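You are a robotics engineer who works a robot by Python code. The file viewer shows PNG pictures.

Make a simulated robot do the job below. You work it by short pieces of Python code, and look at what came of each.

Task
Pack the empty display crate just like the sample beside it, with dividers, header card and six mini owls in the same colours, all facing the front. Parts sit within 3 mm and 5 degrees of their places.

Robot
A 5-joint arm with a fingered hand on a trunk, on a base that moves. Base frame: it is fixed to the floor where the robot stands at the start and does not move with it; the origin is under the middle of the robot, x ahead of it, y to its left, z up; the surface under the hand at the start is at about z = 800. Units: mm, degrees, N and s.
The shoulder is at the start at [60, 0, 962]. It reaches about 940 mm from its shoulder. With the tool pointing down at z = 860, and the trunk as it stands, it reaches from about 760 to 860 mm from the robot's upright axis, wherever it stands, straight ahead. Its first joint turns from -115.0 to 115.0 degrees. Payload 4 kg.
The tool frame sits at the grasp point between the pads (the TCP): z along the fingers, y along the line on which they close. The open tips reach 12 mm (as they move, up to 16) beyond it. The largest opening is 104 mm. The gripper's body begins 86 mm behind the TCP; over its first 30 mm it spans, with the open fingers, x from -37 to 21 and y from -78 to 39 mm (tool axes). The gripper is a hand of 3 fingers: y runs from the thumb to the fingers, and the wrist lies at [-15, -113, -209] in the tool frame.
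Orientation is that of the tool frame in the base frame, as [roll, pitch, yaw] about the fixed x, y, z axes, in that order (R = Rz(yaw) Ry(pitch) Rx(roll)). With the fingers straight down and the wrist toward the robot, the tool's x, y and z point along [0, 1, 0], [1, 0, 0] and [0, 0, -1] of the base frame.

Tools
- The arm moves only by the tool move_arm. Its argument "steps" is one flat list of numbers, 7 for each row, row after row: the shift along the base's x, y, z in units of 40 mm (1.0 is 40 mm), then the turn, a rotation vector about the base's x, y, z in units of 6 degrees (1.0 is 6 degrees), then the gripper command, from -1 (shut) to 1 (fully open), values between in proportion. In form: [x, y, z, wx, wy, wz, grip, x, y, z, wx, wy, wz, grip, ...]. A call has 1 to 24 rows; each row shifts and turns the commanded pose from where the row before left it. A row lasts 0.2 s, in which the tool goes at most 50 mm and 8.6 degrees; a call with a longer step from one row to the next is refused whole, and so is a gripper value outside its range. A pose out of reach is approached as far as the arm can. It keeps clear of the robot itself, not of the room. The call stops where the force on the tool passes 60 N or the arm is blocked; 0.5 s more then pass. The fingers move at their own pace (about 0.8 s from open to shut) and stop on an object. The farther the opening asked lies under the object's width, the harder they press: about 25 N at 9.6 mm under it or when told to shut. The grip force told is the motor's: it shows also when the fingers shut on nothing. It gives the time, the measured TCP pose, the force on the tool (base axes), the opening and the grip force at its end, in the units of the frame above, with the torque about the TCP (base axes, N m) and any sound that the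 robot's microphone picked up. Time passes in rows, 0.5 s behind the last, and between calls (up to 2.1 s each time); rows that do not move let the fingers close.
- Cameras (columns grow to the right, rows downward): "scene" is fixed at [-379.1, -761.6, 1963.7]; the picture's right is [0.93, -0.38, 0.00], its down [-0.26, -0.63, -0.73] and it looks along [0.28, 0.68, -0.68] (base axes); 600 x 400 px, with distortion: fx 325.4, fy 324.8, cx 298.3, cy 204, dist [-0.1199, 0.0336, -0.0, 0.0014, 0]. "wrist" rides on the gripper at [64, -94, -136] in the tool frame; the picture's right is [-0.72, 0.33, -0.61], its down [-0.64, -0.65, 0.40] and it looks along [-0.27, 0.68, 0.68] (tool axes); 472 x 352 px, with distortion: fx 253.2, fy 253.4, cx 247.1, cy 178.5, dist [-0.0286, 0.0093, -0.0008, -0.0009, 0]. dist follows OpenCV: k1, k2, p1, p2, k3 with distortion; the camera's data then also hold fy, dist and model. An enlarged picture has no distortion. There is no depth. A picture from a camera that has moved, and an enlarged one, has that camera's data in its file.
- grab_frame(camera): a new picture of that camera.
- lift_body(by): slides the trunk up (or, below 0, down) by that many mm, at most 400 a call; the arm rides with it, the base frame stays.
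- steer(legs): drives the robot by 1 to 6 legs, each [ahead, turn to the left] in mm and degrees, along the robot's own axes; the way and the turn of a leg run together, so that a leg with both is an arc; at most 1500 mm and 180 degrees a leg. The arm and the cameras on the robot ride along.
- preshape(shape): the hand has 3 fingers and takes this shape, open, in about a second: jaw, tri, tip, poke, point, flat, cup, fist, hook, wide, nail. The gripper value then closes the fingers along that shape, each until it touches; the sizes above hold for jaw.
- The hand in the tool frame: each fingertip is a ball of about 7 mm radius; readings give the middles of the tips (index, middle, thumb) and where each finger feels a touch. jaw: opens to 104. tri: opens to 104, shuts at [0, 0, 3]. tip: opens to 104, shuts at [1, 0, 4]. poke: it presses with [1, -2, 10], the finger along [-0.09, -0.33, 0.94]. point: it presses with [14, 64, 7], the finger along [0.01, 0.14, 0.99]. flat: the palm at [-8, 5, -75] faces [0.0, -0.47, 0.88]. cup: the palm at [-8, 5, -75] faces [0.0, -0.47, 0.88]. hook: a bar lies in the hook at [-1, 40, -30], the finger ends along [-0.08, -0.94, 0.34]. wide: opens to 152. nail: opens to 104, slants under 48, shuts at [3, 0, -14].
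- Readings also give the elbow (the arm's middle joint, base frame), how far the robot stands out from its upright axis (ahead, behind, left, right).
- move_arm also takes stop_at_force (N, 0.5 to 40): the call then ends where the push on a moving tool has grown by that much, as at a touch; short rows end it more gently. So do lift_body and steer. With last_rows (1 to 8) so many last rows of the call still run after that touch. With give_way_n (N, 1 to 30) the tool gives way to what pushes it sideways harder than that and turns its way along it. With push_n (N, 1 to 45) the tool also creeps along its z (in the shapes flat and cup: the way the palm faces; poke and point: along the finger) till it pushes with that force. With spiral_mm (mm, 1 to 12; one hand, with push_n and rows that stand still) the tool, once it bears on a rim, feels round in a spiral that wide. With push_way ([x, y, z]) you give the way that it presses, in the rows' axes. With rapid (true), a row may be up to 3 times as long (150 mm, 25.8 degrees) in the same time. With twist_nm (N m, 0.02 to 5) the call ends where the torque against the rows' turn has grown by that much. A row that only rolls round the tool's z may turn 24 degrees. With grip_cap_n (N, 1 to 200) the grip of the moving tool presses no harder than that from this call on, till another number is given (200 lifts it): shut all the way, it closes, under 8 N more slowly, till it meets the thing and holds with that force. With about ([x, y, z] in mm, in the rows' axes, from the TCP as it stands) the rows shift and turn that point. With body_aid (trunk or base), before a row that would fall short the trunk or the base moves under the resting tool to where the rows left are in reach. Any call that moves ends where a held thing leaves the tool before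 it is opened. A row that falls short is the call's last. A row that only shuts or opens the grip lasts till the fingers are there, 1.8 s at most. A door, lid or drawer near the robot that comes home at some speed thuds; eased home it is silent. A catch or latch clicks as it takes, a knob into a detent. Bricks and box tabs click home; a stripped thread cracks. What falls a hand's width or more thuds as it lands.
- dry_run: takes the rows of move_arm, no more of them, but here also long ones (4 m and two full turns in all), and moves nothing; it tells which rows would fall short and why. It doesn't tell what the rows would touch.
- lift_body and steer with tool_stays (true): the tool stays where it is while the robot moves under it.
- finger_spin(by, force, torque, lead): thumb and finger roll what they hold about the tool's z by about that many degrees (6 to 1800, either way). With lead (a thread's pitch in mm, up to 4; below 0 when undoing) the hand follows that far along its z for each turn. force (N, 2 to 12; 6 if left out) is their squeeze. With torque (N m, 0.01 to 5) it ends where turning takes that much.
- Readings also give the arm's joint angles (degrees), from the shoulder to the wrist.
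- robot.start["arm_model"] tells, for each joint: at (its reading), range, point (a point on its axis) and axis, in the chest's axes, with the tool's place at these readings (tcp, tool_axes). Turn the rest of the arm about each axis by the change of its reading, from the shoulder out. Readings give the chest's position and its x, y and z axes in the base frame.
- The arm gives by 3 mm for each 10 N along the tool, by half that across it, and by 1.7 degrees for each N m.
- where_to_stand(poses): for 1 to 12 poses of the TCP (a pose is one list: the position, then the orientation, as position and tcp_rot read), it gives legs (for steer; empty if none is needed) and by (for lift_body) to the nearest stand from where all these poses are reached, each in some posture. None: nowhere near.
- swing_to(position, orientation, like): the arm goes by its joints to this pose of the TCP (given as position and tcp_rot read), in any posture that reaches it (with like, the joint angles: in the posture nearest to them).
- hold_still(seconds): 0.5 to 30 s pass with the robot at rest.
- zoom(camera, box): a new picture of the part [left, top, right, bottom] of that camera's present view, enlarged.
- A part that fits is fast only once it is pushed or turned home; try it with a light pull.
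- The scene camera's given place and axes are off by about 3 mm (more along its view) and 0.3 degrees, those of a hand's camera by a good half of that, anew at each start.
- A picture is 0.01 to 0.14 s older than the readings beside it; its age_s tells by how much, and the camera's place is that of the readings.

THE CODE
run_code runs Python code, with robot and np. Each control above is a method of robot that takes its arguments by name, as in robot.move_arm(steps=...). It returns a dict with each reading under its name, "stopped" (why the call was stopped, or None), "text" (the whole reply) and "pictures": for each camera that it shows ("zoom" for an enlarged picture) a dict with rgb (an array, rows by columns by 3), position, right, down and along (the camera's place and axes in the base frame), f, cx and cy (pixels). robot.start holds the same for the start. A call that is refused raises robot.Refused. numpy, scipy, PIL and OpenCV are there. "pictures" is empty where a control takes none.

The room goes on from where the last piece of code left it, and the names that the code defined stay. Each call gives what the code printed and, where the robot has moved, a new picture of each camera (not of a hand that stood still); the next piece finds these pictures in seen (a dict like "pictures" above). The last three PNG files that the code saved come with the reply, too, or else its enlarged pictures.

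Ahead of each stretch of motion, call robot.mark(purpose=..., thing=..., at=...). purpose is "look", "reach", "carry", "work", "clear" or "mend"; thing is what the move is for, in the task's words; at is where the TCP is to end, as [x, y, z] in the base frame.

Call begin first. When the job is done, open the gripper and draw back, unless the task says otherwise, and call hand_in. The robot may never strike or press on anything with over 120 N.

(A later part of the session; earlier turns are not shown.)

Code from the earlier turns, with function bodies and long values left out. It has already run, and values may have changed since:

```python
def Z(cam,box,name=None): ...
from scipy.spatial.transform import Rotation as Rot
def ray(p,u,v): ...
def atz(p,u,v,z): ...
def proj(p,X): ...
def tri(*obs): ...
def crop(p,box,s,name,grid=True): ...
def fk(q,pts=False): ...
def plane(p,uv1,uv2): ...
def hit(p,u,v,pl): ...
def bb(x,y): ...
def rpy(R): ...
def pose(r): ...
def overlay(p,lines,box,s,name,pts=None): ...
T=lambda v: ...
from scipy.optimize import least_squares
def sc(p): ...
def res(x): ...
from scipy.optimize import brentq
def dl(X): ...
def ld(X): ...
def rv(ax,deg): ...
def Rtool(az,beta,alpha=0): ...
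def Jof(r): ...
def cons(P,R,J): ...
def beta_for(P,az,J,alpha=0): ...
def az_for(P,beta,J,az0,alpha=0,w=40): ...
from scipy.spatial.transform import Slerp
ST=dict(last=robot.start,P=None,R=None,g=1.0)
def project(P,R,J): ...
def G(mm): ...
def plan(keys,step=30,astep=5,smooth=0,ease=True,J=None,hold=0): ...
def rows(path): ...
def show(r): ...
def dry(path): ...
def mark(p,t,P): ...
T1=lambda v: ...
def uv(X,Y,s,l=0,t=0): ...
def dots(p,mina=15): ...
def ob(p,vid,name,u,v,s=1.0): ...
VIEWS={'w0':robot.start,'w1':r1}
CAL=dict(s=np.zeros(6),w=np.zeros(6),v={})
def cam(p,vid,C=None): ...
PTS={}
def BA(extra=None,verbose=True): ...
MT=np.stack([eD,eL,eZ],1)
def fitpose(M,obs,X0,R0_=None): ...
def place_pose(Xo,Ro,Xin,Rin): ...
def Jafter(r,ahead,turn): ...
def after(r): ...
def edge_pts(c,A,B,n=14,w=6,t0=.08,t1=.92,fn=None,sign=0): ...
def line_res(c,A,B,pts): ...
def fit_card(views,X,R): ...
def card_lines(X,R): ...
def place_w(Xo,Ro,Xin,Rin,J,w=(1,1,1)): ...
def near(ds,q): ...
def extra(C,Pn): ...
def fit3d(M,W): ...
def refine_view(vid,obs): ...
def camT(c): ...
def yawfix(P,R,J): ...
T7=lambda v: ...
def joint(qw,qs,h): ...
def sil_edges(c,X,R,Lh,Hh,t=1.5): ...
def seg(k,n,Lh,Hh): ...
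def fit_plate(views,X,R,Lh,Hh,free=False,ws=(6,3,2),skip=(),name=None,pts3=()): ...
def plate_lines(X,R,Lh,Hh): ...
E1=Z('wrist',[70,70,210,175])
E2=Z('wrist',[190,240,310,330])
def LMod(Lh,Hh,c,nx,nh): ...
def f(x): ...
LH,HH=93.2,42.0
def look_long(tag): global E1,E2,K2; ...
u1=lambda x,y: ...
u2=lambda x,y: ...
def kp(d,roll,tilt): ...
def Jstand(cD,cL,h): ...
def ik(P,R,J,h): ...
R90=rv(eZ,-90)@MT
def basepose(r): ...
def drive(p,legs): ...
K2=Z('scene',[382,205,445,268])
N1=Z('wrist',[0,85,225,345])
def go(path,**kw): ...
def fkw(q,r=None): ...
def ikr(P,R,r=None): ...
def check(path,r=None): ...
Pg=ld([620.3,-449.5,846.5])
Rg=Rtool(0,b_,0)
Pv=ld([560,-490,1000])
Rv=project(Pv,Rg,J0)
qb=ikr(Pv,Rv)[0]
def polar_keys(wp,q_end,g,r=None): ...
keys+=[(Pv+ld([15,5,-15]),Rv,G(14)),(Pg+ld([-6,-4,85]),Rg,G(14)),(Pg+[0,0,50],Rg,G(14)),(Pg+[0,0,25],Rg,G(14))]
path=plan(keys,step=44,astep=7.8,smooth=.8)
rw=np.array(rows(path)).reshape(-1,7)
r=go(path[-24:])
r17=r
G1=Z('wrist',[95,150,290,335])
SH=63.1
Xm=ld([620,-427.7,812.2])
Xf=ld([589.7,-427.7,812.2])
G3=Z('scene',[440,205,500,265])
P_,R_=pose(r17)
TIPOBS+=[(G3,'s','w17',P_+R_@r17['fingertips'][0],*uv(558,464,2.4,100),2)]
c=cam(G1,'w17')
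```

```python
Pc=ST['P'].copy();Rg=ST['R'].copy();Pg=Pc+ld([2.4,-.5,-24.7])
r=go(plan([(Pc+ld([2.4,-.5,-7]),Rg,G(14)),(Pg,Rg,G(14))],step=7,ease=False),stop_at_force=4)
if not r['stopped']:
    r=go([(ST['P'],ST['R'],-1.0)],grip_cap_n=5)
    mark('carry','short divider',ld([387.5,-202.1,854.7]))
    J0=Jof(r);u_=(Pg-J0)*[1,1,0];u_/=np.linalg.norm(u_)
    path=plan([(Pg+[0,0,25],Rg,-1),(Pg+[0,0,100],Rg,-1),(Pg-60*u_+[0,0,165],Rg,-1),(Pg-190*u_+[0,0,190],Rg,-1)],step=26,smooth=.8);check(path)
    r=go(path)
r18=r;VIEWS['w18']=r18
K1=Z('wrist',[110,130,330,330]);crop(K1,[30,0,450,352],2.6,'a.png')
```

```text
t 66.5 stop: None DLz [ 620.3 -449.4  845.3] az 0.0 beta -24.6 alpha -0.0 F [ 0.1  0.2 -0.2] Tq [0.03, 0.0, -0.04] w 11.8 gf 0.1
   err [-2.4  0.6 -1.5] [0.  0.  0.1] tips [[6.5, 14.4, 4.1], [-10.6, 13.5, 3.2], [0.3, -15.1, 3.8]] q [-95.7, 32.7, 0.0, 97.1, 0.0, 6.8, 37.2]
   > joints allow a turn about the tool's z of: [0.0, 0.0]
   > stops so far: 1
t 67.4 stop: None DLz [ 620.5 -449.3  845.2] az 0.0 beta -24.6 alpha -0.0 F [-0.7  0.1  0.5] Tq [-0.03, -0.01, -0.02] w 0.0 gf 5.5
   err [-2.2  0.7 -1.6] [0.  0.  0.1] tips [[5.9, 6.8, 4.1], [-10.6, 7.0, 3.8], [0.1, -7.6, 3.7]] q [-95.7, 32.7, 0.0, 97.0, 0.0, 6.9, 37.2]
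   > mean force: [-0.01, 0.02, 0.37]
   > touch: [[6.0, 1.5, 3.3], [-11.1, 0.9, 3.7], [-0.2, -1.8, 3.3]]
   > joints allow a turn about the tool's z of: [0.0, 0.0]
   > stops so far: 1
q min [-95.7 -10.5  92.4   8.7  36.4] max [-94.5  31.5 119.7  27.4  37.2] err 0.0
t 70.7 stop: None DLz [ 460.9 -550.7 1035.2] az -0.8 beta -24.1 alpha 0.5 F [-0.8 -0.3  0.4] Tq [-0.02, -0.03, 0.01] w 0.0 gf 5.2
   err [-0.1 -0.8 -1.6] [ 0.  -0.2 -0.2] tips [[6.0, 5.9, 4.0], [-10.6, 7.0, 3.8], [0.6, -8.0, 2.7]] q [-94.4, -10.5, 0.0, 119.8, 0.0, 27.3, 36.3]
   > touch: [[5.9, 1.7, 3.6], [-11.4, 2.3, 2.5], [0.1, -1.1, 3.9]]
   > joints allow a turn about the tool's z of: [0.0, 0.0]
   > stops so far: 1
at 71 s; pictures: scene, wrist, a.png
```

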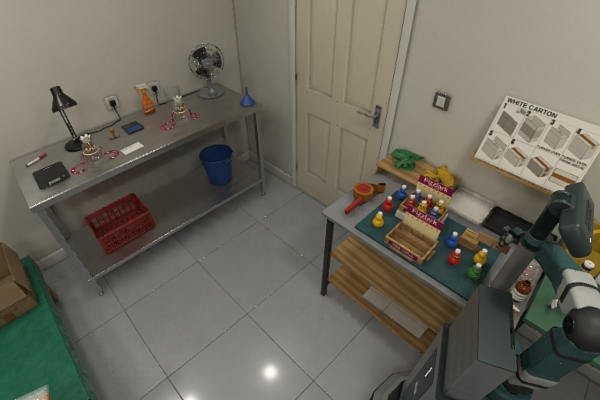

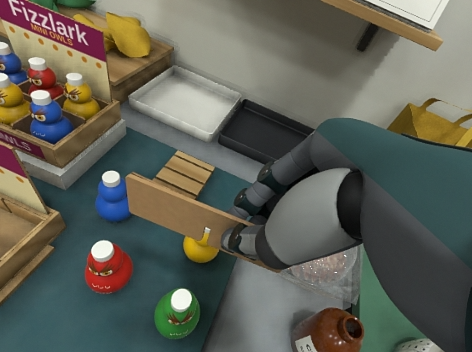

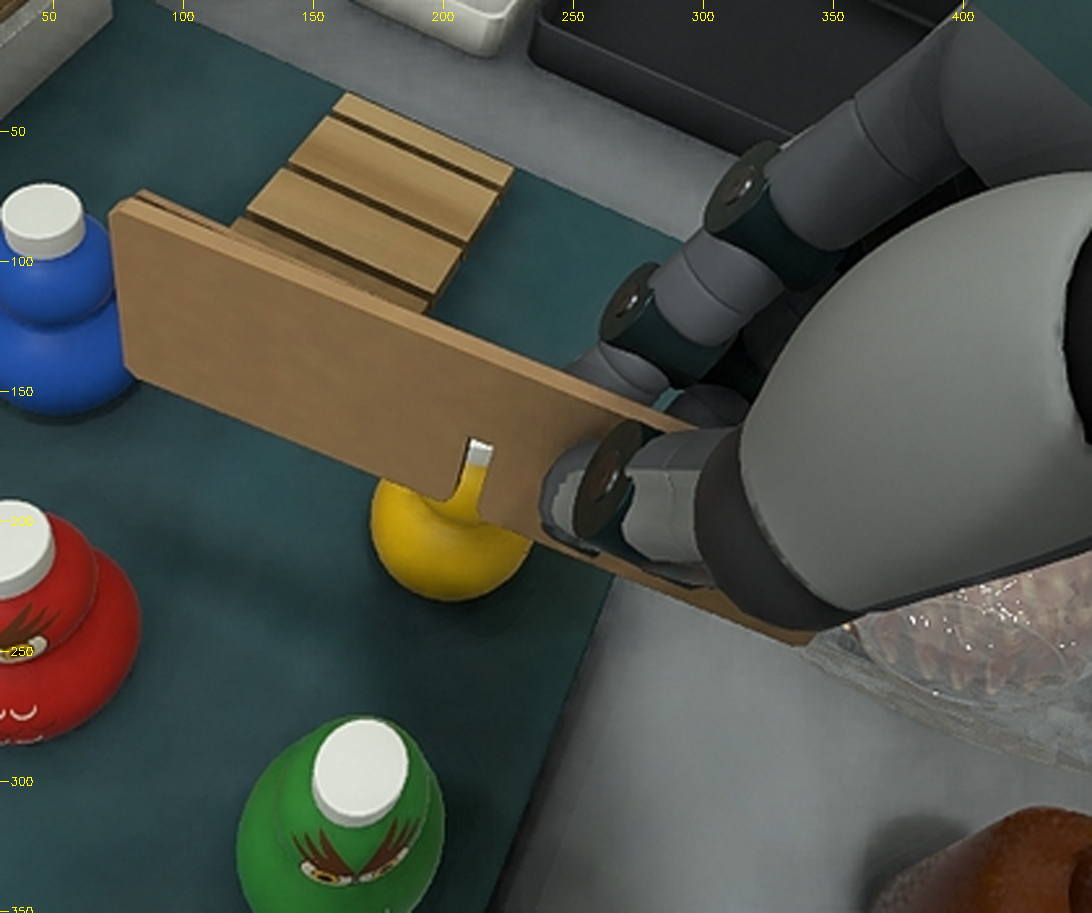

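```python
def SMod(Lh,Hh,c=2,nx=2.05,nh=21.3): return dict(BL=[-1.5,Lh-c,0],BLe=[-1.5,Lh,c],BR=[-1.5,-Lh+c,0],BRe=[-1.5,-Lh,c],TL=[-1.5,Lh-c,Hh],TLe=[-1.5,Lh,Hh-c],TR=[-1.5,-Lh+c,Hh],TRe=[-1.5,-Lh,Hh-c],na=[-1.5,nx,nh],nb=[-1.5,-nx,nh],TLb=[1.5,Lh-c,Hh])
SH=62.6;SM=SMod(SH,HH)
c=cam(K1,'w18');P_,R_=pose(r18)
ow=[(c,n,*uv(*q,2.6,30),1) for n,q in dict(BL=(136,378),BLe=(124,366),TL=(124,211),TLe=(108,214),TLb=(133,197),BR=(799,646),BRe=(811,641),na=(469,437),nb=(494,448)).items()]
Xs,Rs=fitpose(SM,ow,P_+ld([0,22,-33]))
Xs,Rs=fit_plate([c],Xs,Rs,SH,HH,ws=(3,2),skip=[(0,'right')],pts3=[(c_,SM[n],(u,v),s) for c_,n,u,v,s in ow])
overlay(c,plate_lines(Xs,Rs,SH,HH),[30,0,450,352],2.6,'a.png')
Xin=R_.T@(Xs-P_);Rin=R_.T@Rs;print(Xin,dl(Xs-P_),np.degrees(Rot.from_matrix(Rin@(Rg.T@MT).T).as_rotvec()))
Pp,Rp=place_pose(ld([409.5,-202.1,820.2]),R90,Xin,Rin)
for cD,h in ((-20,-112),(20,-112),(60,-112),(20,-90)):
    cl=brentq(lambda l:cons(Pp,Rp,Jstand(cD,l,h)),0,1100);print(cD,h,round(cl),dl(Jstand(cD,cl,h)),ik(Pp,Rp,Jstand(cD,cl,h),h))
O18a=Z('wrist',[70,160,230,345]);O18b=Z('wrist',[0,20,130,190])
SC18=seen['scene'];cs=cam(SC18,'s');print('left leg',dl(atz(cs,324,295,0)),basepose(r18))
```

```text
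rms 0.62 pos [ 459.9 -530.1 1005.4] rot about D,L,z [-1.77, 3.13, 1.96]
med 0.24 pos [ 459.7 -530.  1005.5] rot [-1.54, 2.58, 1.74] size 125.2 42.0
[ 6.7 -1.8 35.5] [ -1.3  20.7 -29.7] [ 3.8 -1.  -1. ]
-20 -112 663 [-42.5 607.4 962.8] (array([-47.9,  80.8,  12.3,  31.9,  37.7]), 27.6)
20 -112 581 [ -2.5 525.2 962.8] (array([-47.9,  61.6,  45.2,  26.6,  36.6]), 0.0)
60 -112 499 [ 37.5 443.  962.8] (array([-47.9,  42.7,  80.4,  10.4,  36.6]), 0.0)
20 -90 539 [ 20.  479.1 962.8] (array([-25.9,  49.6,  67.6,  16.2,  36.6]), 0.0)
left leg [333.9 178.    0. ] [  36.5 -742.2  -66.8]
at 71 s; pictures: a.png
```

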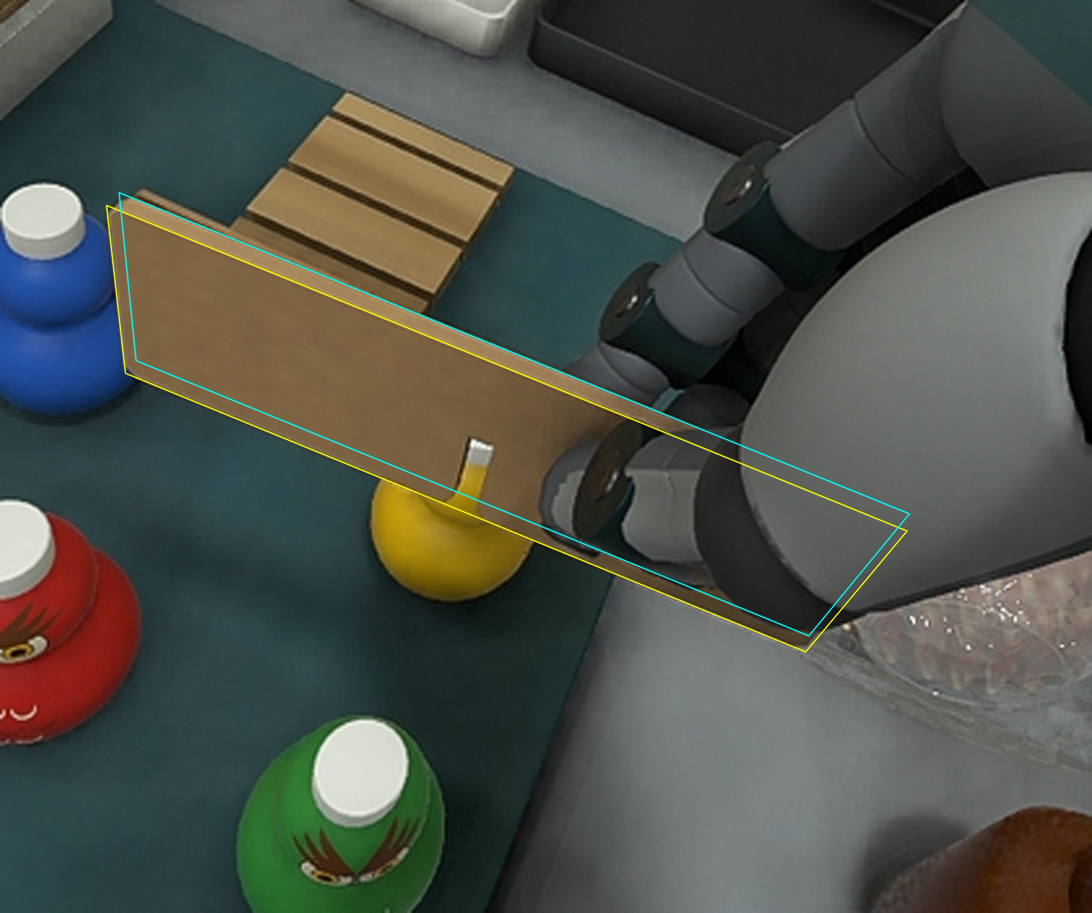

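```python
Rp_=rv([0,0,1],1.5)
Pp,Rp=place_pose(ld([409.5,-202.1,820.2]),R90,Rp_@Xin,Rp_@Rin)
b0=basepose(ST['last'])
def f(x):
    p=drive(b0,[x]);return [p[0]-55,cons(Pp,Rp,Jstand(*p))*500]
s=least_squares(f,[-1250,-46]);leg=[float(s.x[0]),float(s.x[1])];print(leg,drive(b0,[leg]))
print([drive(b0,[[leg[0]*t,leg[1]*t]]).round(0) for t in(.25,.5,.7,.8,.9)])
mark('carry','short divider',Pp)
r=robot.steer(legs=[leg]);after(r);print(basepose(r))
J0=Jof(r);print('residual',np.degrees(cons(Pp,Rp,J0)))
K1=Z('wrist',[110,130,330,330]);crop(K1,[30,0,450,352],2.6,'a.png')
```

```text
[-1264.0192568324671, -48.02368479658412] [  55.   485.  -114.9]
[array([ -56., -441.,  -79.]), array([ -85., -127.,  -91.]), array([ -60.,  125., -100.]), array([ -32.,  248., -105.]), array([   7.,  368., -110.])]
t 77.0 stop: None DLz [ 499.8  305.3 1035.4] az -50.6 beta -23.9 alpha 0.4 F [0.3 1.  0.5] Tq [-0.04, -0.02, 0.02] w 0.0 gf 5.1
   err [ 38.7 855.1  -1.4] [ -0.2   0.  -50. ] tips [[6.0, 5.9, 4.0], [-10.6, 7.0, 3.8], [0.5, -7.5, 2.8]] q [-94.4, -10.4, 0.0, 119.8, 0.0, 27.1, 36.3]
   > touch: [[4.9, 0.3, 4.3], [-10.7, 2.3, 2.7], [1.3, -1.2, 2.9]]
   > stops so far: 1
   > cut short: leg 1
   base [-122.1, 497.0, -94.3] J [ 51.  452.4 962. ] chest [-121.1, 497.4, 962.0]
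[  78.   505.9 -116.8]
residual 2.0975656153308546
at 77 s; pictures: scene, wrist, a.png
```

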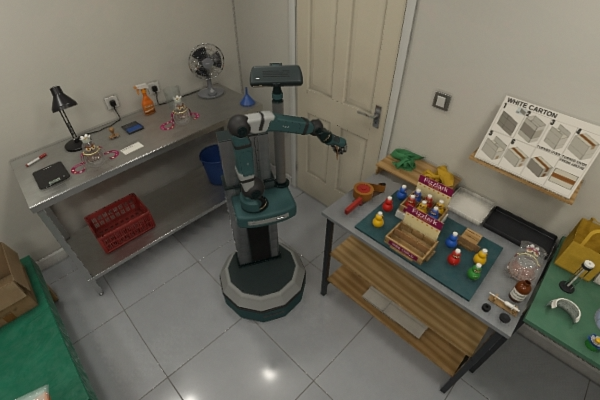

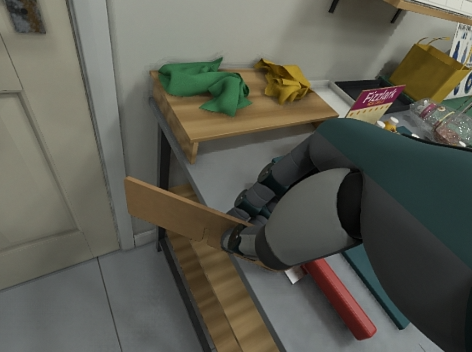

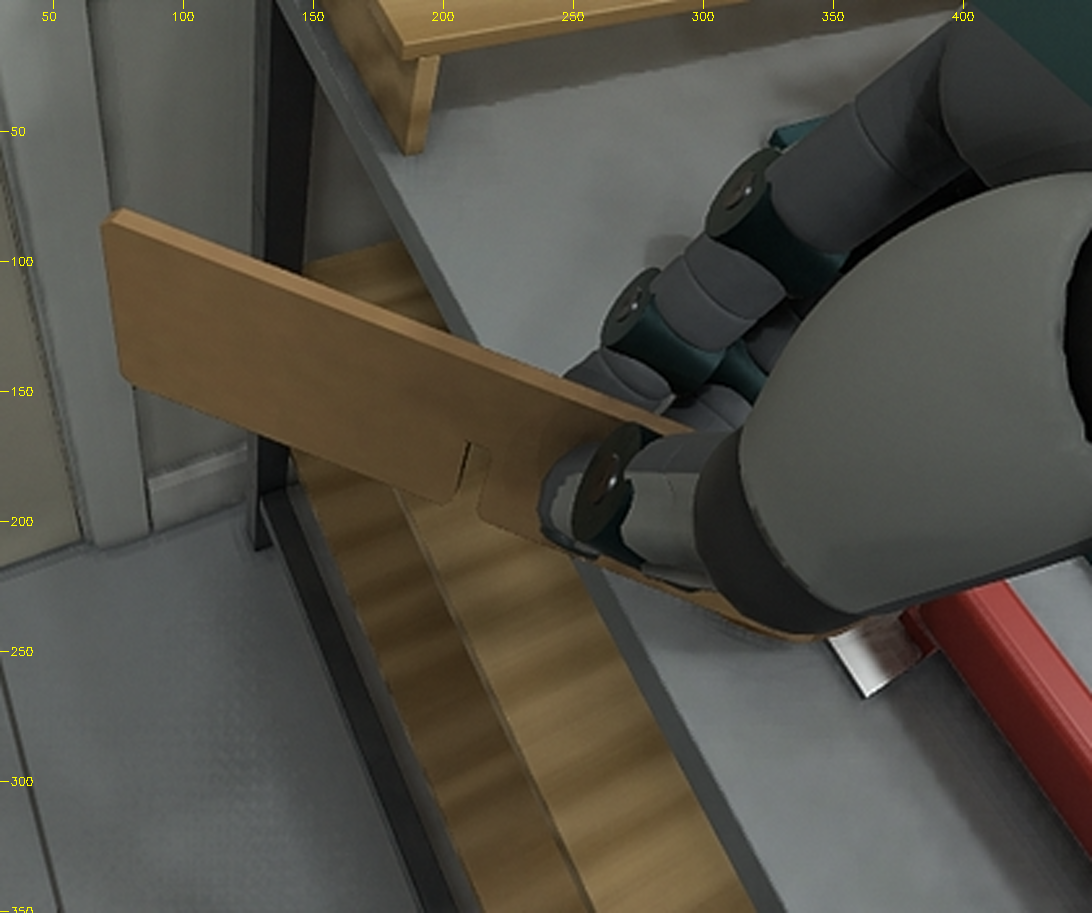

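```python
r19=r;VIEWS['w19']=r19
c=cam(K1,'w19');P_,R_=pose(r19)
ow=[(c,n,*uv(*q,2.6,30),1) for n,q in dict(BL=(133,385),BLe=(120,373),TL=(115,222),TLe=(101,225),TLb=(124,208),BR=(806,642),BRe=(818,638),na=(469,441),nb=(492,451)).items()]
Xs,Rs=fitpose(SM,ow,P_+R_@Xin,R_@Rin)
Xs,Rs=fit_plate([c],Xs,Rs,SH,HH,ws=(3,2),skip=[(0,'right')],pts3=[(c_,SM[n],(u,v),s) for c_,n,u,v,s in ow])
Xin=R_.T@(Xs-P_);Rin=R_.T@Rs;print(Xin,np.degrees(Rot.from_matrix(Rin@(Rg.T@MT).T).as_rotvec()))
SS1=ld([409.8,-202.2,862.0])
Pp,Rp=place_pose(SS1,R90,Xin,Rin);print(np.degrees(cons(Pp,Rp,J0)))
Pt,Rt=place_w(SS1+[0,0,10],R90,Xin,Rin,J0,(3,.5,.05))
print(dl(Pt),ikr(Pt,Rt),ikr(Pt-[0,0,55],Rt))
```

```text
rms 0.8 pos [ 511.4  319.9 1004.5] rot about D,L,z [-0.92, -0.05, 1.17]
med 0.23 pos [ 512.1  320.2 1003.5] rot [-0.65, 2.16, -46.82] size 125.2 42.0
[ 4.4 -3.9 36.9] [ 3.4 -0.7 -2.6]
0.158049714781791
   residual about D,L,z [-0.35, 0.02, -0.0]
[ 389.9 -203.5  903.5] (array([-51.5,  39.7,  75.6,  18.8,  36.7]), 0.0) (array([-51.5,  43.6,  78.3,  12.3,  36.7]), 0.0)
at 77 s; pictures: none, as the robot has not moved
```

```python
def blend(R1,R2,t): return Slerp([0,1],Rot.from_matrix([R1,R2]))(t).as_matrix()
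R1=ST['R'].copy()
keys=[(ld([440,120,1030]),blend(R1,Rt,.5),-1),(ld([385,-70,1005]),blend(R1,Rt,.9),-1),(ld([378,-185,955]),Rt,-1),(Pt+ld([-3,0,20]),Rt,-1),(Pt,Rt,-1)]
path=plan(keys,step=34,smooth=.9);check(path)
for p in path[-9:]:
    X=p[0]+p[1]@Xin;print(dl(p[0]),dl(X+p[1]@Rin@[0,SH,0]),dl(X+p[1]@Rin@[0,-SH,0]))
mark('carry','short divider',Pt-[0,0,52])
r=go(path);r20=r;VIEWS['w20']=r20
def look_short():
    global E1,E2,K2,K1
    E1=Z('wrist',[105,160,225,260]);E2=Z('wrist',[195,215,305,300]);K2=Z('scene',[382,212,440,268])
    crop(E1,[0,0,472,352],2.3,'a.png');crop(E2,[0,0,472,352],2.3,'b.png');crop(K2,[100,20,520,396],2.6,'c.png')
look_short()
```

```text
q min [-92.5 -10.2  75.4  18.8  35.8] max [-51.3  39.7 119.7  26.9  37. ] err 0.0
[ 404.7   -1.9 1014. ] [485.3  14.2 981.5] [362.1  -8.2 982.9]
[ 395.3  -34.3 1009.7] [476.8 -22.1 977.6] [352.7 -38.5 978.4]
[ 387.6  -66.4 1003.5] [469.7 -57.8 972. ] [345.  -68.6 971.9]
[383.3 -97.9 992.9] [465.6 -91.7 961.2] [340.6 -99.1 961.4]
[ 381.4 -129.   979.3] [ 463.8 -124.7  947.6] [ 338.7 -129.3  947.9]
[ 379.7 -159.9  965.6] [ 462.1 -157.4  933.9] [ 336.9 -159.3  934.2]
[ 381.3 -185.9  946.7] [ 463.8 -184.6  915.1] [ 338.6 -184.6  915.2]
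[ 387.  -201.8  919.8] [ 469.5 -200.6  888.2] [ 344.3 -200.5  888.3]
[ 389.9 -203.5  903.5] [ 472.4 -202.2  872. ] [ 347.2 -202.2  872. ]
t 81.1 stop: None DLz [ 388.8 -202.6  903.1] az -93.9 beta -25.5 alpha 2.4 F [-0.7  0.2 -0.3] Tq [-0.01, 0.04, -0.03] w 0.0 gf 5.0
   err [-1.1  0.9 -0.4] [-0.2 -0.1 -0.1] tips [[6.0, 5.9, 4.0], [-10.6, 7.0, 3.8], [0.5, -7.5, 2.8]] q [-51.4, 39.6, 0.0, 76.0, 0.0, 18.4, 36.7]
   > touch: [[4.9, 0.5, 4.5], [-10.5, 2.3, 2.6], [-0.4, -1.5, 2.5]]
   > joints allow a turn about the tool's z of: [0.0, 0.0]
   > stops so far: 1
at 81 s; pictures: scene, wrist, a.png, b.png, c.png
```

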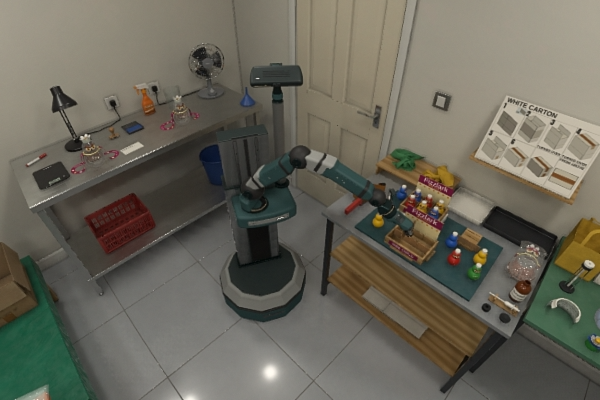

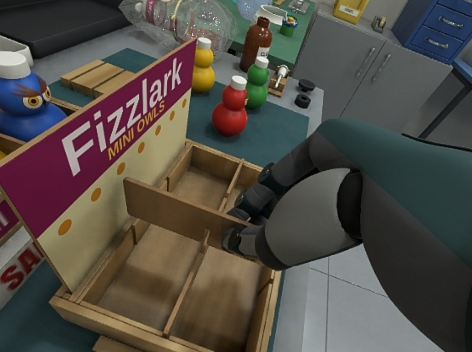

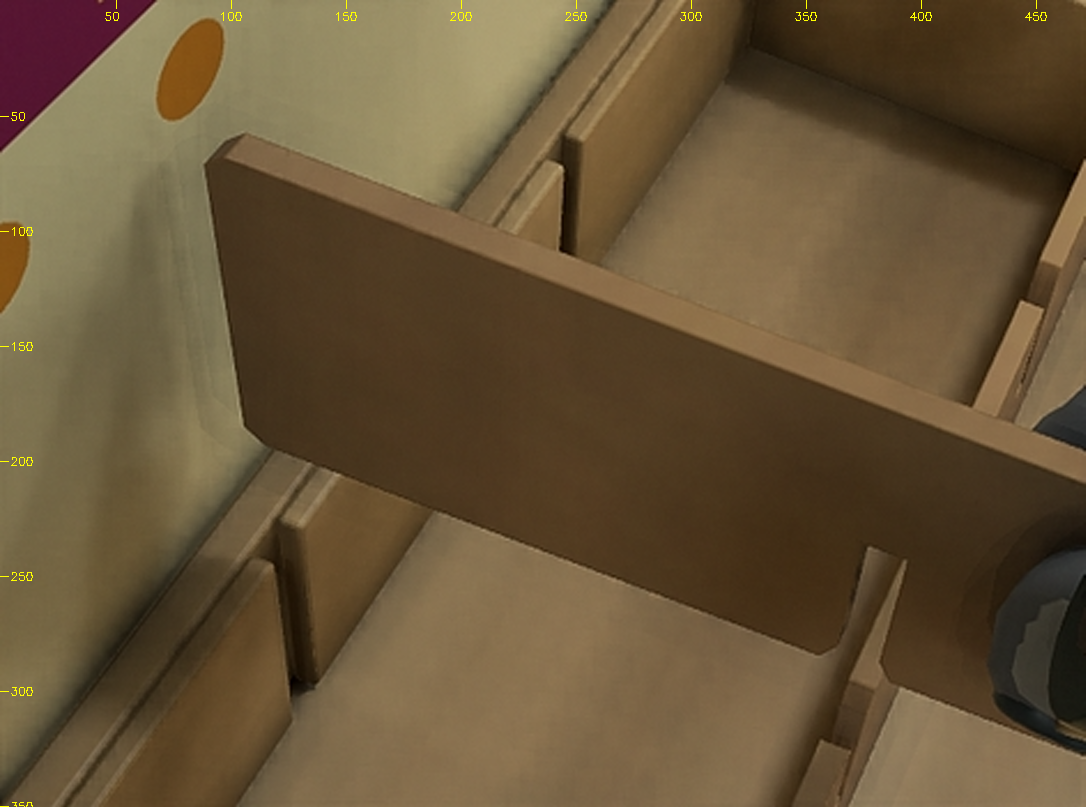

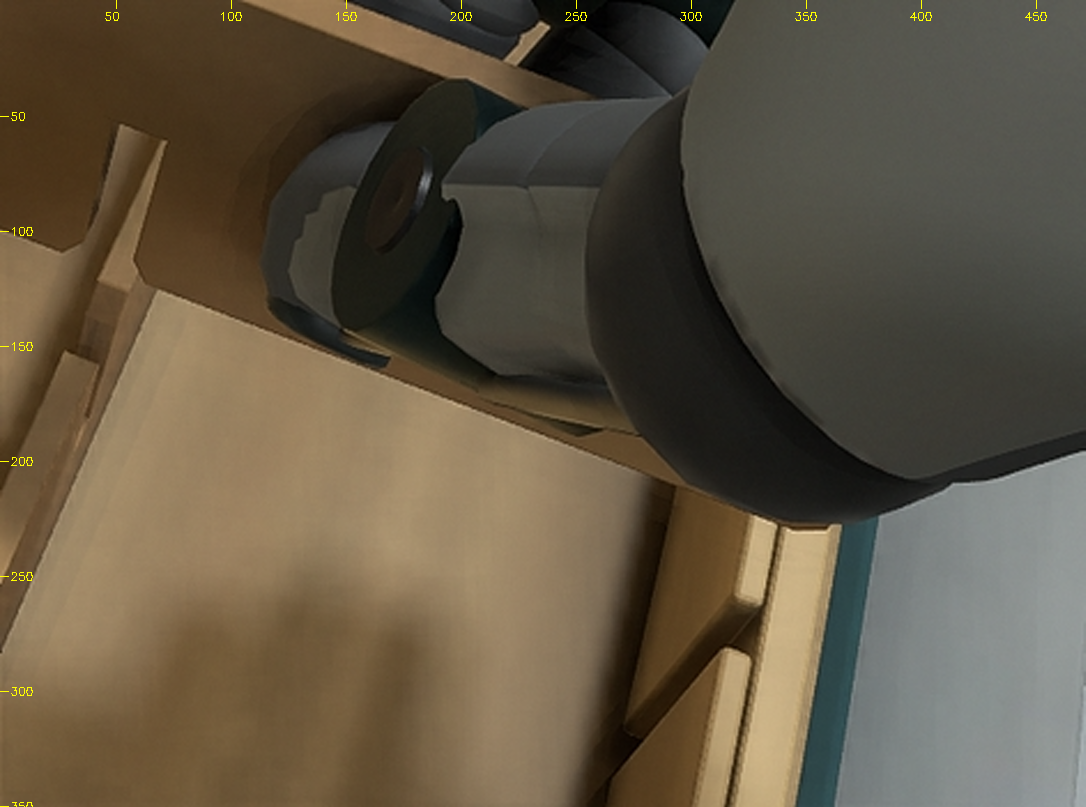

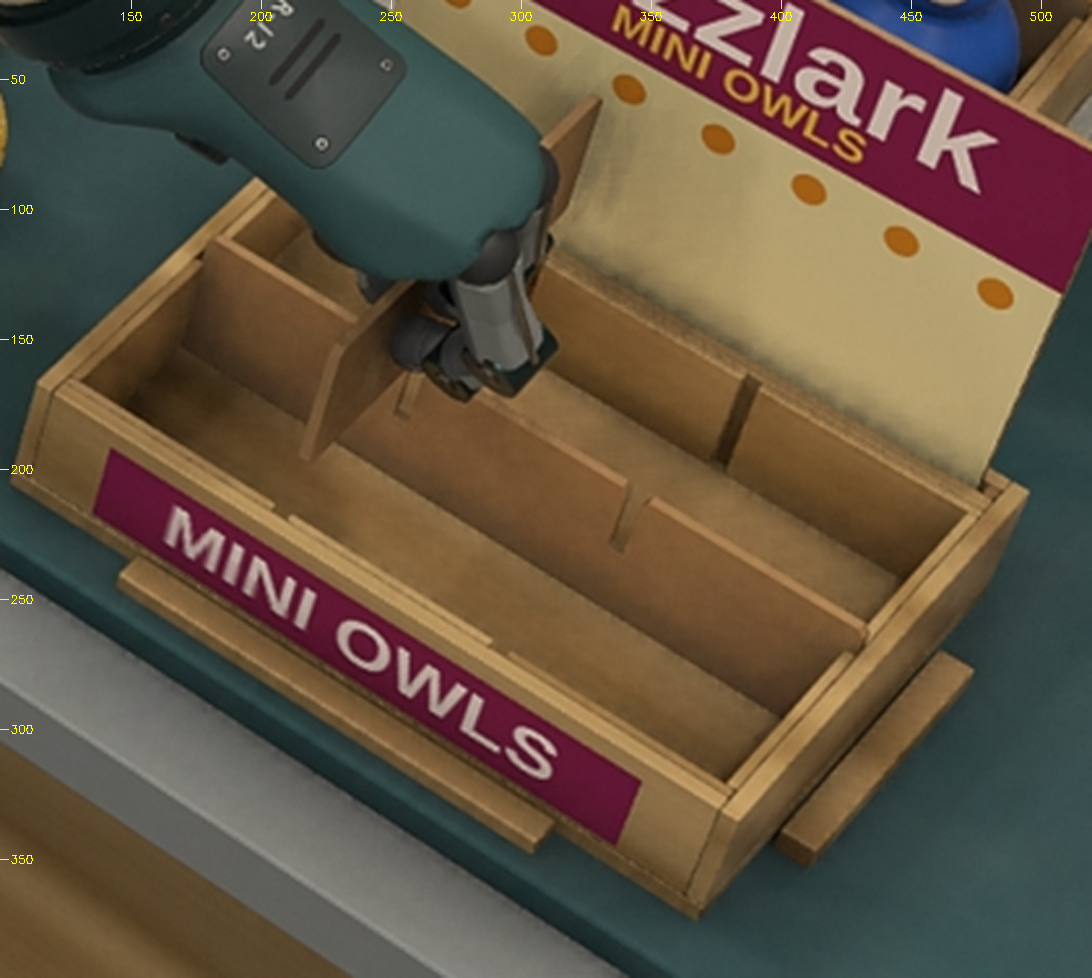

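```python
PTS['kf1bF']=PTS['kf1b'].copy();PTS['kf1bF'][2]=PTS['ks1aF'][2]
e1=dict(s1a=(273,566),s1b=(305,520),s1aF=(292,718),s1bF=(318,684),s2a=(563,166),s2b=(582,137));e2=dict(f1a=(722,647),f1b=(737,597),f1bF=(626,727))
refine_view('w20',[(E1,PTS['k'+n],*uv(*q,2.3),2) for n,q in e1.items()]+[(E2,PTS['k'+n],*uv(*q,2.3),2) for n,q in e2.items()])
cw1=cam(E1,'w20');cw2=cam(E2,'w20');cs=cam(K2,'s')
zt=PTS['ks1a'][2]
for n,q in e1.items(): print(n,dl(atz(cw1,*uv(*q,2.3),PTS['k'+n][2])),dl(PTS['k'+n]))
for n,q in e2.items(): print(n,dl(atz(cw2,*uv(*q,2.3),PTS['k'+n][2])),dl(PTS['k'+n]))
print('wall faces',dl(atz(cw1,*uv(250,557,2.3),zt)),dl(atz(cw1,*uv(276,522,2.3),zt)),dl(atz(cw2,*uv(752,656,2.3),zt)),dl(atz(cw2,*uv(764,603,2.3),zt)))
print('long notch',[dl(atz(cw1,*uv(*q,2.3),zt+9.3)) for q in((821,739),(851,750),(848,680),(877,690))])
ow=[(cw1,n,*uv(*q,2.3),1) for n,q in dict(TL=(222,162),TLb=(245,133),TLe=(205,166),BLe=(245,427),BL=(268,446),na=(867,546),nb=(906,560)).items()]+[(cw2,n,*uv(*q,2.3),1.5) for n,q in dict(BR=(790,529),BRe=(828,529)).items()]
os_=[(cs,n,*uv(*q,2.6,100,20),1.2) for n,q in dict(BRe=(303,452),BRb=(314,460),TRe=(330,347),TLb=(601,102)).items()]
def SM2(x):
    M=SMod(x[0],HH,2,x[1],x[2]);M['BRb']=[1.5,-x[0]+1,1];return M
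def f(x):
    M=SM2(x[6:]);R=Rot.from_rotvec(x[:3]*.01).as_matrix()@R90
    return np.concatenate([(proj(c,R@M[n]+x[3:6])[0]-[u,v])/s for c,n,u,v,s in ow+os_])
s=least_squares(f,np.r_[0,0,0,SS1,62.6,2,21]);print(np.round(s.x[6:],2).tolist(),s.fun)
SM=SM2(s.x[6:]);Xs,Rs=fitpose(SM,ow+os_,SS1,R90);print([dl(Rs@SM[n]+Xs) for n in('BLe','BRe')])
X2,R2=fitpose(SM2([62.6,2.05,21]),ow,SS1,R90);print([dl(R2@SM[n]+X2) for n in('BLe','BRe')])
```

```text
w20 [ 0.8  0.5 -0.6 -0.8  0.7 -0.3] rms 0.6
s1a [ 470.4 -199.4  852.1] [ 470.5 -199.8  852.1]
s1b [ 470.6 -205.3  852.1] [ 470.4 -204.5  852.1]
s1aF [ 470.3 -199.4  819.6] [ 470.4 -199.6  819.6]
s1bF [ 470.  -204.1  819.6] [ 470.5 -204.5  819.6]
s2a [ 470.5 -261.2  852.1] [ 470.4 -261.3  852.1]
s2b [ 470.8 -266.6  852.1] [ 470.5 -265.9  852.1]
f1a [ 349.8 -199.6  852.1] [ 349.6 -199.6  852.1]
f1b [ 349.4 -204.4  852.1] [ 349.6 -204.4  852.1]
f1bF [ 349.7 -204.4  819.6] [ 349.6 -204.4  819.6]
wall faces [ 472.9 -199.4  852.1] [ 472.9 -203.9  852.1] [ 347.1 -199.8  852.1] [ 346.9 -204.8  852.1]
long notch [array([ 411.7, -198.5,  861.4]), array([ 408.6, -198.6,  861.4]), array([ 411.7, -205.4,  861.4]), array([ 408.6, -205.6,  861.4])]
[62.17, 1.83, 21.47] [ 0.9 -1.   0.4  0.9 -0.6  0.4  0.4  0.  -0.3  0.  -0.7 -0.3 -0.8 -0.1  1.3 -0.2 -0.7 -0.5 -1.4  0.6 -1.1  0.2 -0.3  0.4 -0.  -1.7]
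rms 0.73 pos [ 410.8 -203.   871.1] rot about D,L,z [-1.23, 0.42, 0.22]
[array([ 473. , -201.3,  872.7]), array([ 348.6, -201.7,  873.6])]
rms 0.84 pos [ 410.9 -203.6  870.2] rot about D,L,z [-1.01, 0.43, 0.24]
[array([ 473.1, -201.8,  871.7]), array([ 348.7, -202.3,  872.7])]
at 81 s; pictures: none, as the robot has not moved
```

```python
SH=62.3;SM=SM2([SH,1.9,21.3])
Xs=ld([410.8,-203.3,870.8]);Rs=Rot.from_rotvec(np.radians(ld([-1.1,.42,.23]))).as_matrix()@R90
SS1=ld([410.0,-202.1,852.1])
Xin=ST['R'].T@(Xs-ST['P']);Rin=ST['R'].T@Rs
Pt,Rt=place_w(SS1+[0,0,2.0],R90,Xin,Rin,J0,(3,.3,.03))
print(dl(Pt-ST['P']),np.degrees(dl(Rot.from_matrix(Rt@ST['R'].T).as_rotvec())))
mark('work','short divider',Pt-[0,0,34])
r=go([(Pt+[0,0,13],Rt,-1),(Pt+[0,0,9],Rt,-1),(Pt+[0,0,6],Rt,-1),(Pt+[0,0,3],Rt,-1),(Pt,Rt,-1)],stop_at_force=3)
look_short()
```

```text
residual about D,L,z [-1.47, 0.03, -0.0]
[ -1.    1.5 -16.8] [-0.4 -0.4 -0.2]
t 82.5 stop: None DLz [ 387.9 -201.1  887.4] az -93.9 beta -25.7 alpha 2.9 F [-1.7 -0.3 -0.7] Tq [0.01, 0.02, -0.01] w 0.0 gf 5.7
   err [-0.9  0.9  0.7] [-0.2  0.1  0.1] tips [[6.0, 5.9, 4.0], [-10.6, 7.0, 3.8], [0.5, -7.5, 2.8]] q [-51.4, 40.1, 0.0, 78.0, 0.0, 15.4, 36.8]
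   > touch: [[5.3, 1.5, 3.8], [-11.2, 2.1, 2.7], [0.4, -2.4, 3.0]]
   > joints allow a turn about the tool's z of: [0.0, 0.0]
   > stops so far: 1
at 83 s; pictures: scene, wrist, a.png, b.png, c.png
```

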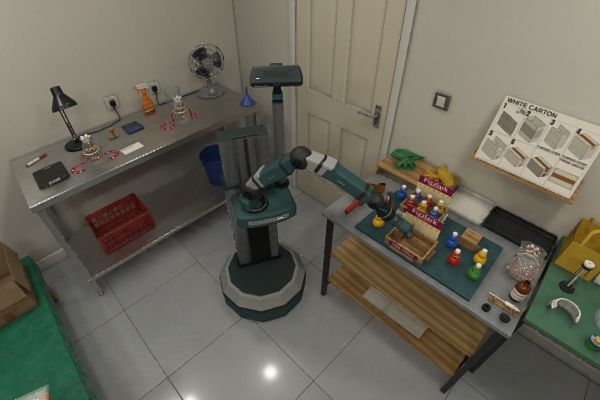

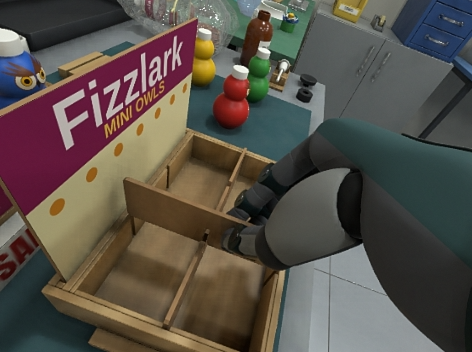

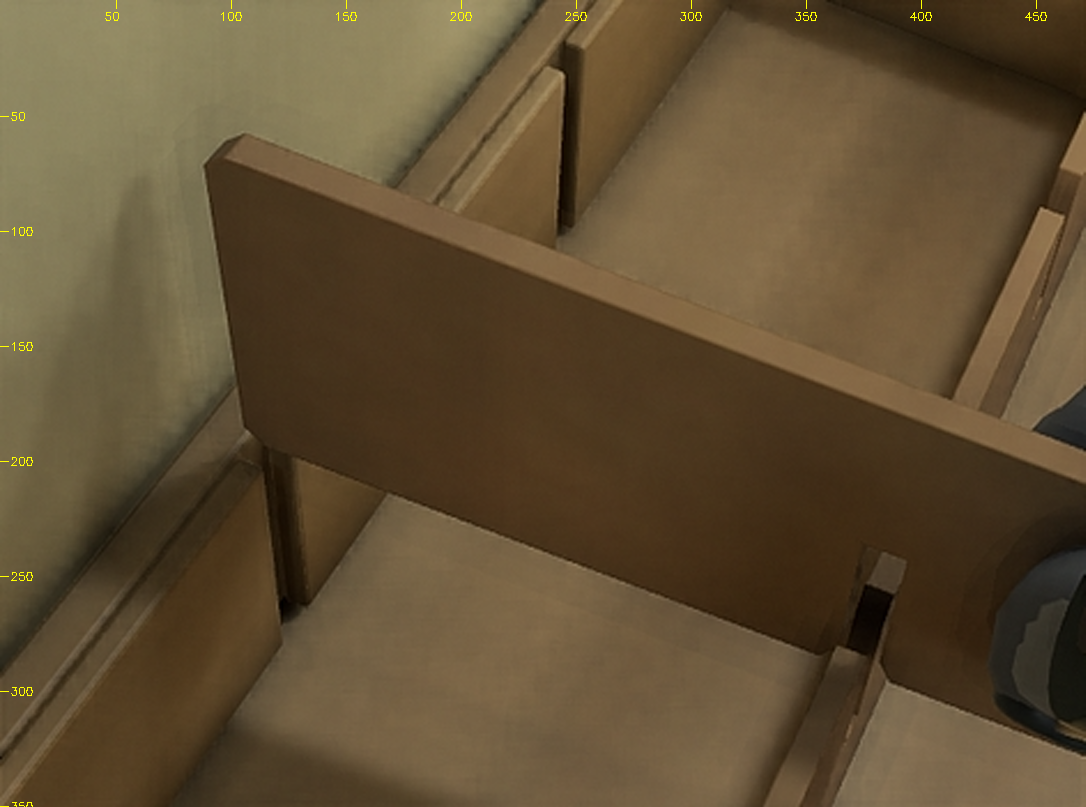

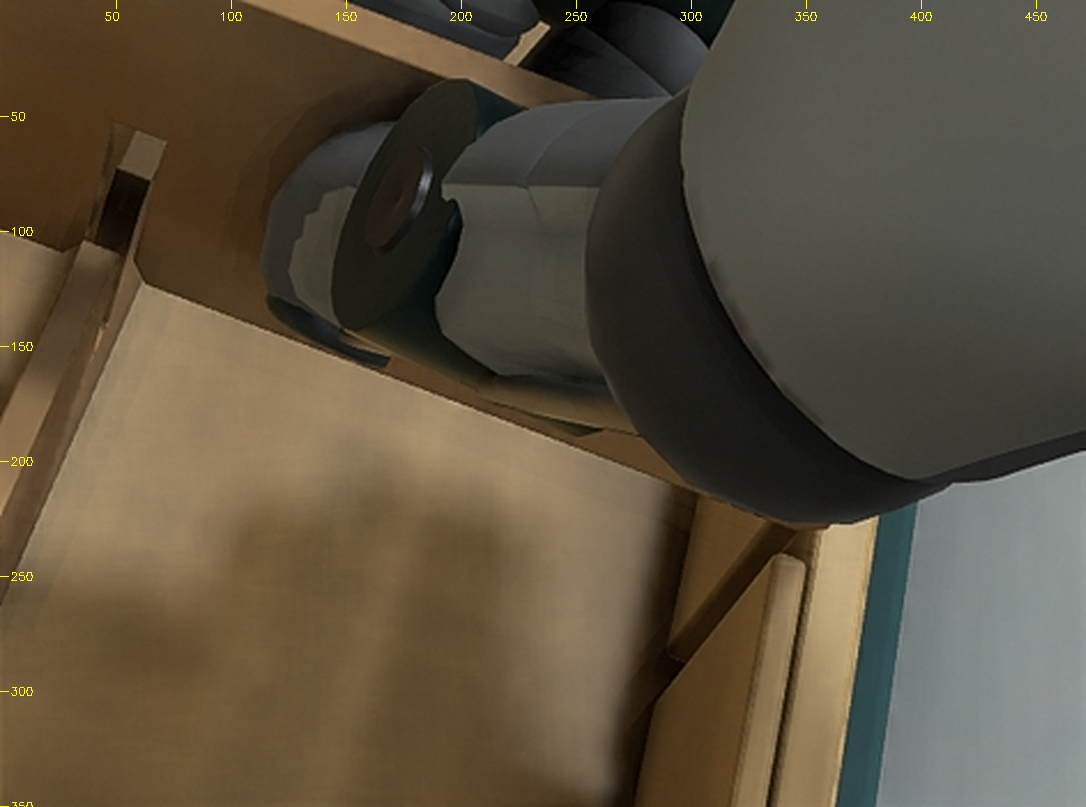

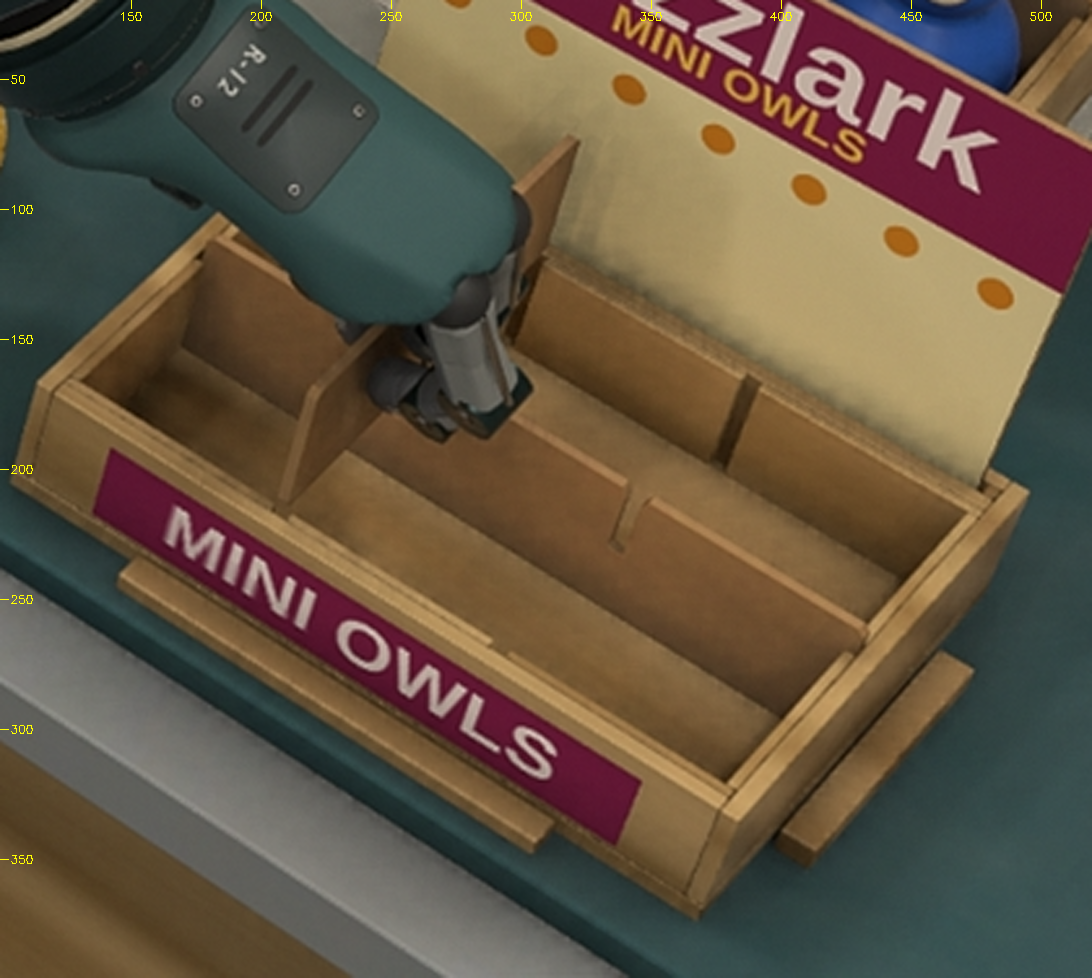

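```python
r21=r;VIEWS['w21']=r21
def rigid_update(X,R,cA,cB):
    oA,BA_=camT(cA);oB,BB=camT(cB);Rr=BB@np.linalg.inv(BA_);return Rr@(X-oA)+oB,Rr@R
cprev=cw1
refine_view('w21',[(E1,PTS['k'+n],*uv(*q,2.3),2) for n,q in dict(s1a=(262,467),s1aF=(281,640),s1bF=(309,602),s2a=(564,73),s2b=(583,46)).items()]+[(E2,PTS['k'+n],*uv(*q,2.3),2) for n,q in dict(f1a=(776,553),f1bF=(668,652)).items()])
Xn,Rn=rigid_update(Xs,Rs,cprev,cam(E1,'w21'));print(dl(Xn),[dl(Rn@[0,a_,0]+Xn) for a_ in(SH,-SH)])
cs=cam(K2,'s');print(proj(cs,[Rn@SM[n]+Xn for n in('BRe','BRb','TRe','TLb')]),[uv(*q,2.6,100,20) for q in((279,497),(290,506),(306,389),(578,141))])
```

```text
w21 [ 1.5 -0.5  0.5  0.6  1.7 -0.5] rms 0.62
[ 409.6 -201.9  855.6] [array([ 471.9, -201.8,  855.4]), array([ 347.3, -202. ,  855.7])]
[[206.6 210.4]
 [211.2 213. ]
 [217.8 170.5]
 [322.6  73.1]] [(207.0, 210.84615384615384), (211.23076923076923, 214.3076923076923), (217.3846153846154, 169.3076923076923), (322.0, 73.92307692307692)]
at 83 s; pictures: none, as the robot has not moved
```

```python
Pc=ST['P'].copy();Rc_=ST['R'].copy()
r=go(plan([(Pc+ld([.3,-.2,-3]),Rc_,-1),(Pc+ld([.3,-.4,-14]),Rc_,-1),(Pc+ld([.3,-.9,-40]),Rc_,-1)],step=3.5,ease=False),stop_at_force=4)
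look_short()
```

```text
t 85.8 stop: stopped in row 12: the force on the tool changed by as much as was asked; the commanded pose now lies on the row's line, as far along as the tool got DLz [ 387.  -202.8  851.1] az -94.0 beta -25.8 alpha 3.1 F [-0.4  0.9  2.1] Tq [0.05, 0.03, 0.0] w 0.0 gf 5.1
   err [-2.1  0.2  4.4] [-0.4 -0.   0.1] tips [[6.7, 4.5, 4.0], [-10.6, 7.0, 3.8], [0.5, -7.5, 2.8]] q [-51.3, 43.1, 0.0, 79.2, 0.0, 11.0, 36.7]
   > touch: [[5.2, -0.4, 2.9], [-11.3, 0.9, 3.2], [-0.1, -2.6, 3.6]]
   > joints allow a turn about the tool's z of: [0.0, 0.0]
   > stops so far: 1
   > stopped in row 12: the force on the tool changed by as much as was asked; the commanded pose now lies on the row's line, as far along as the tool got
at 86 s; pictures: scene, wrist, a.png, b.png, c.png
```

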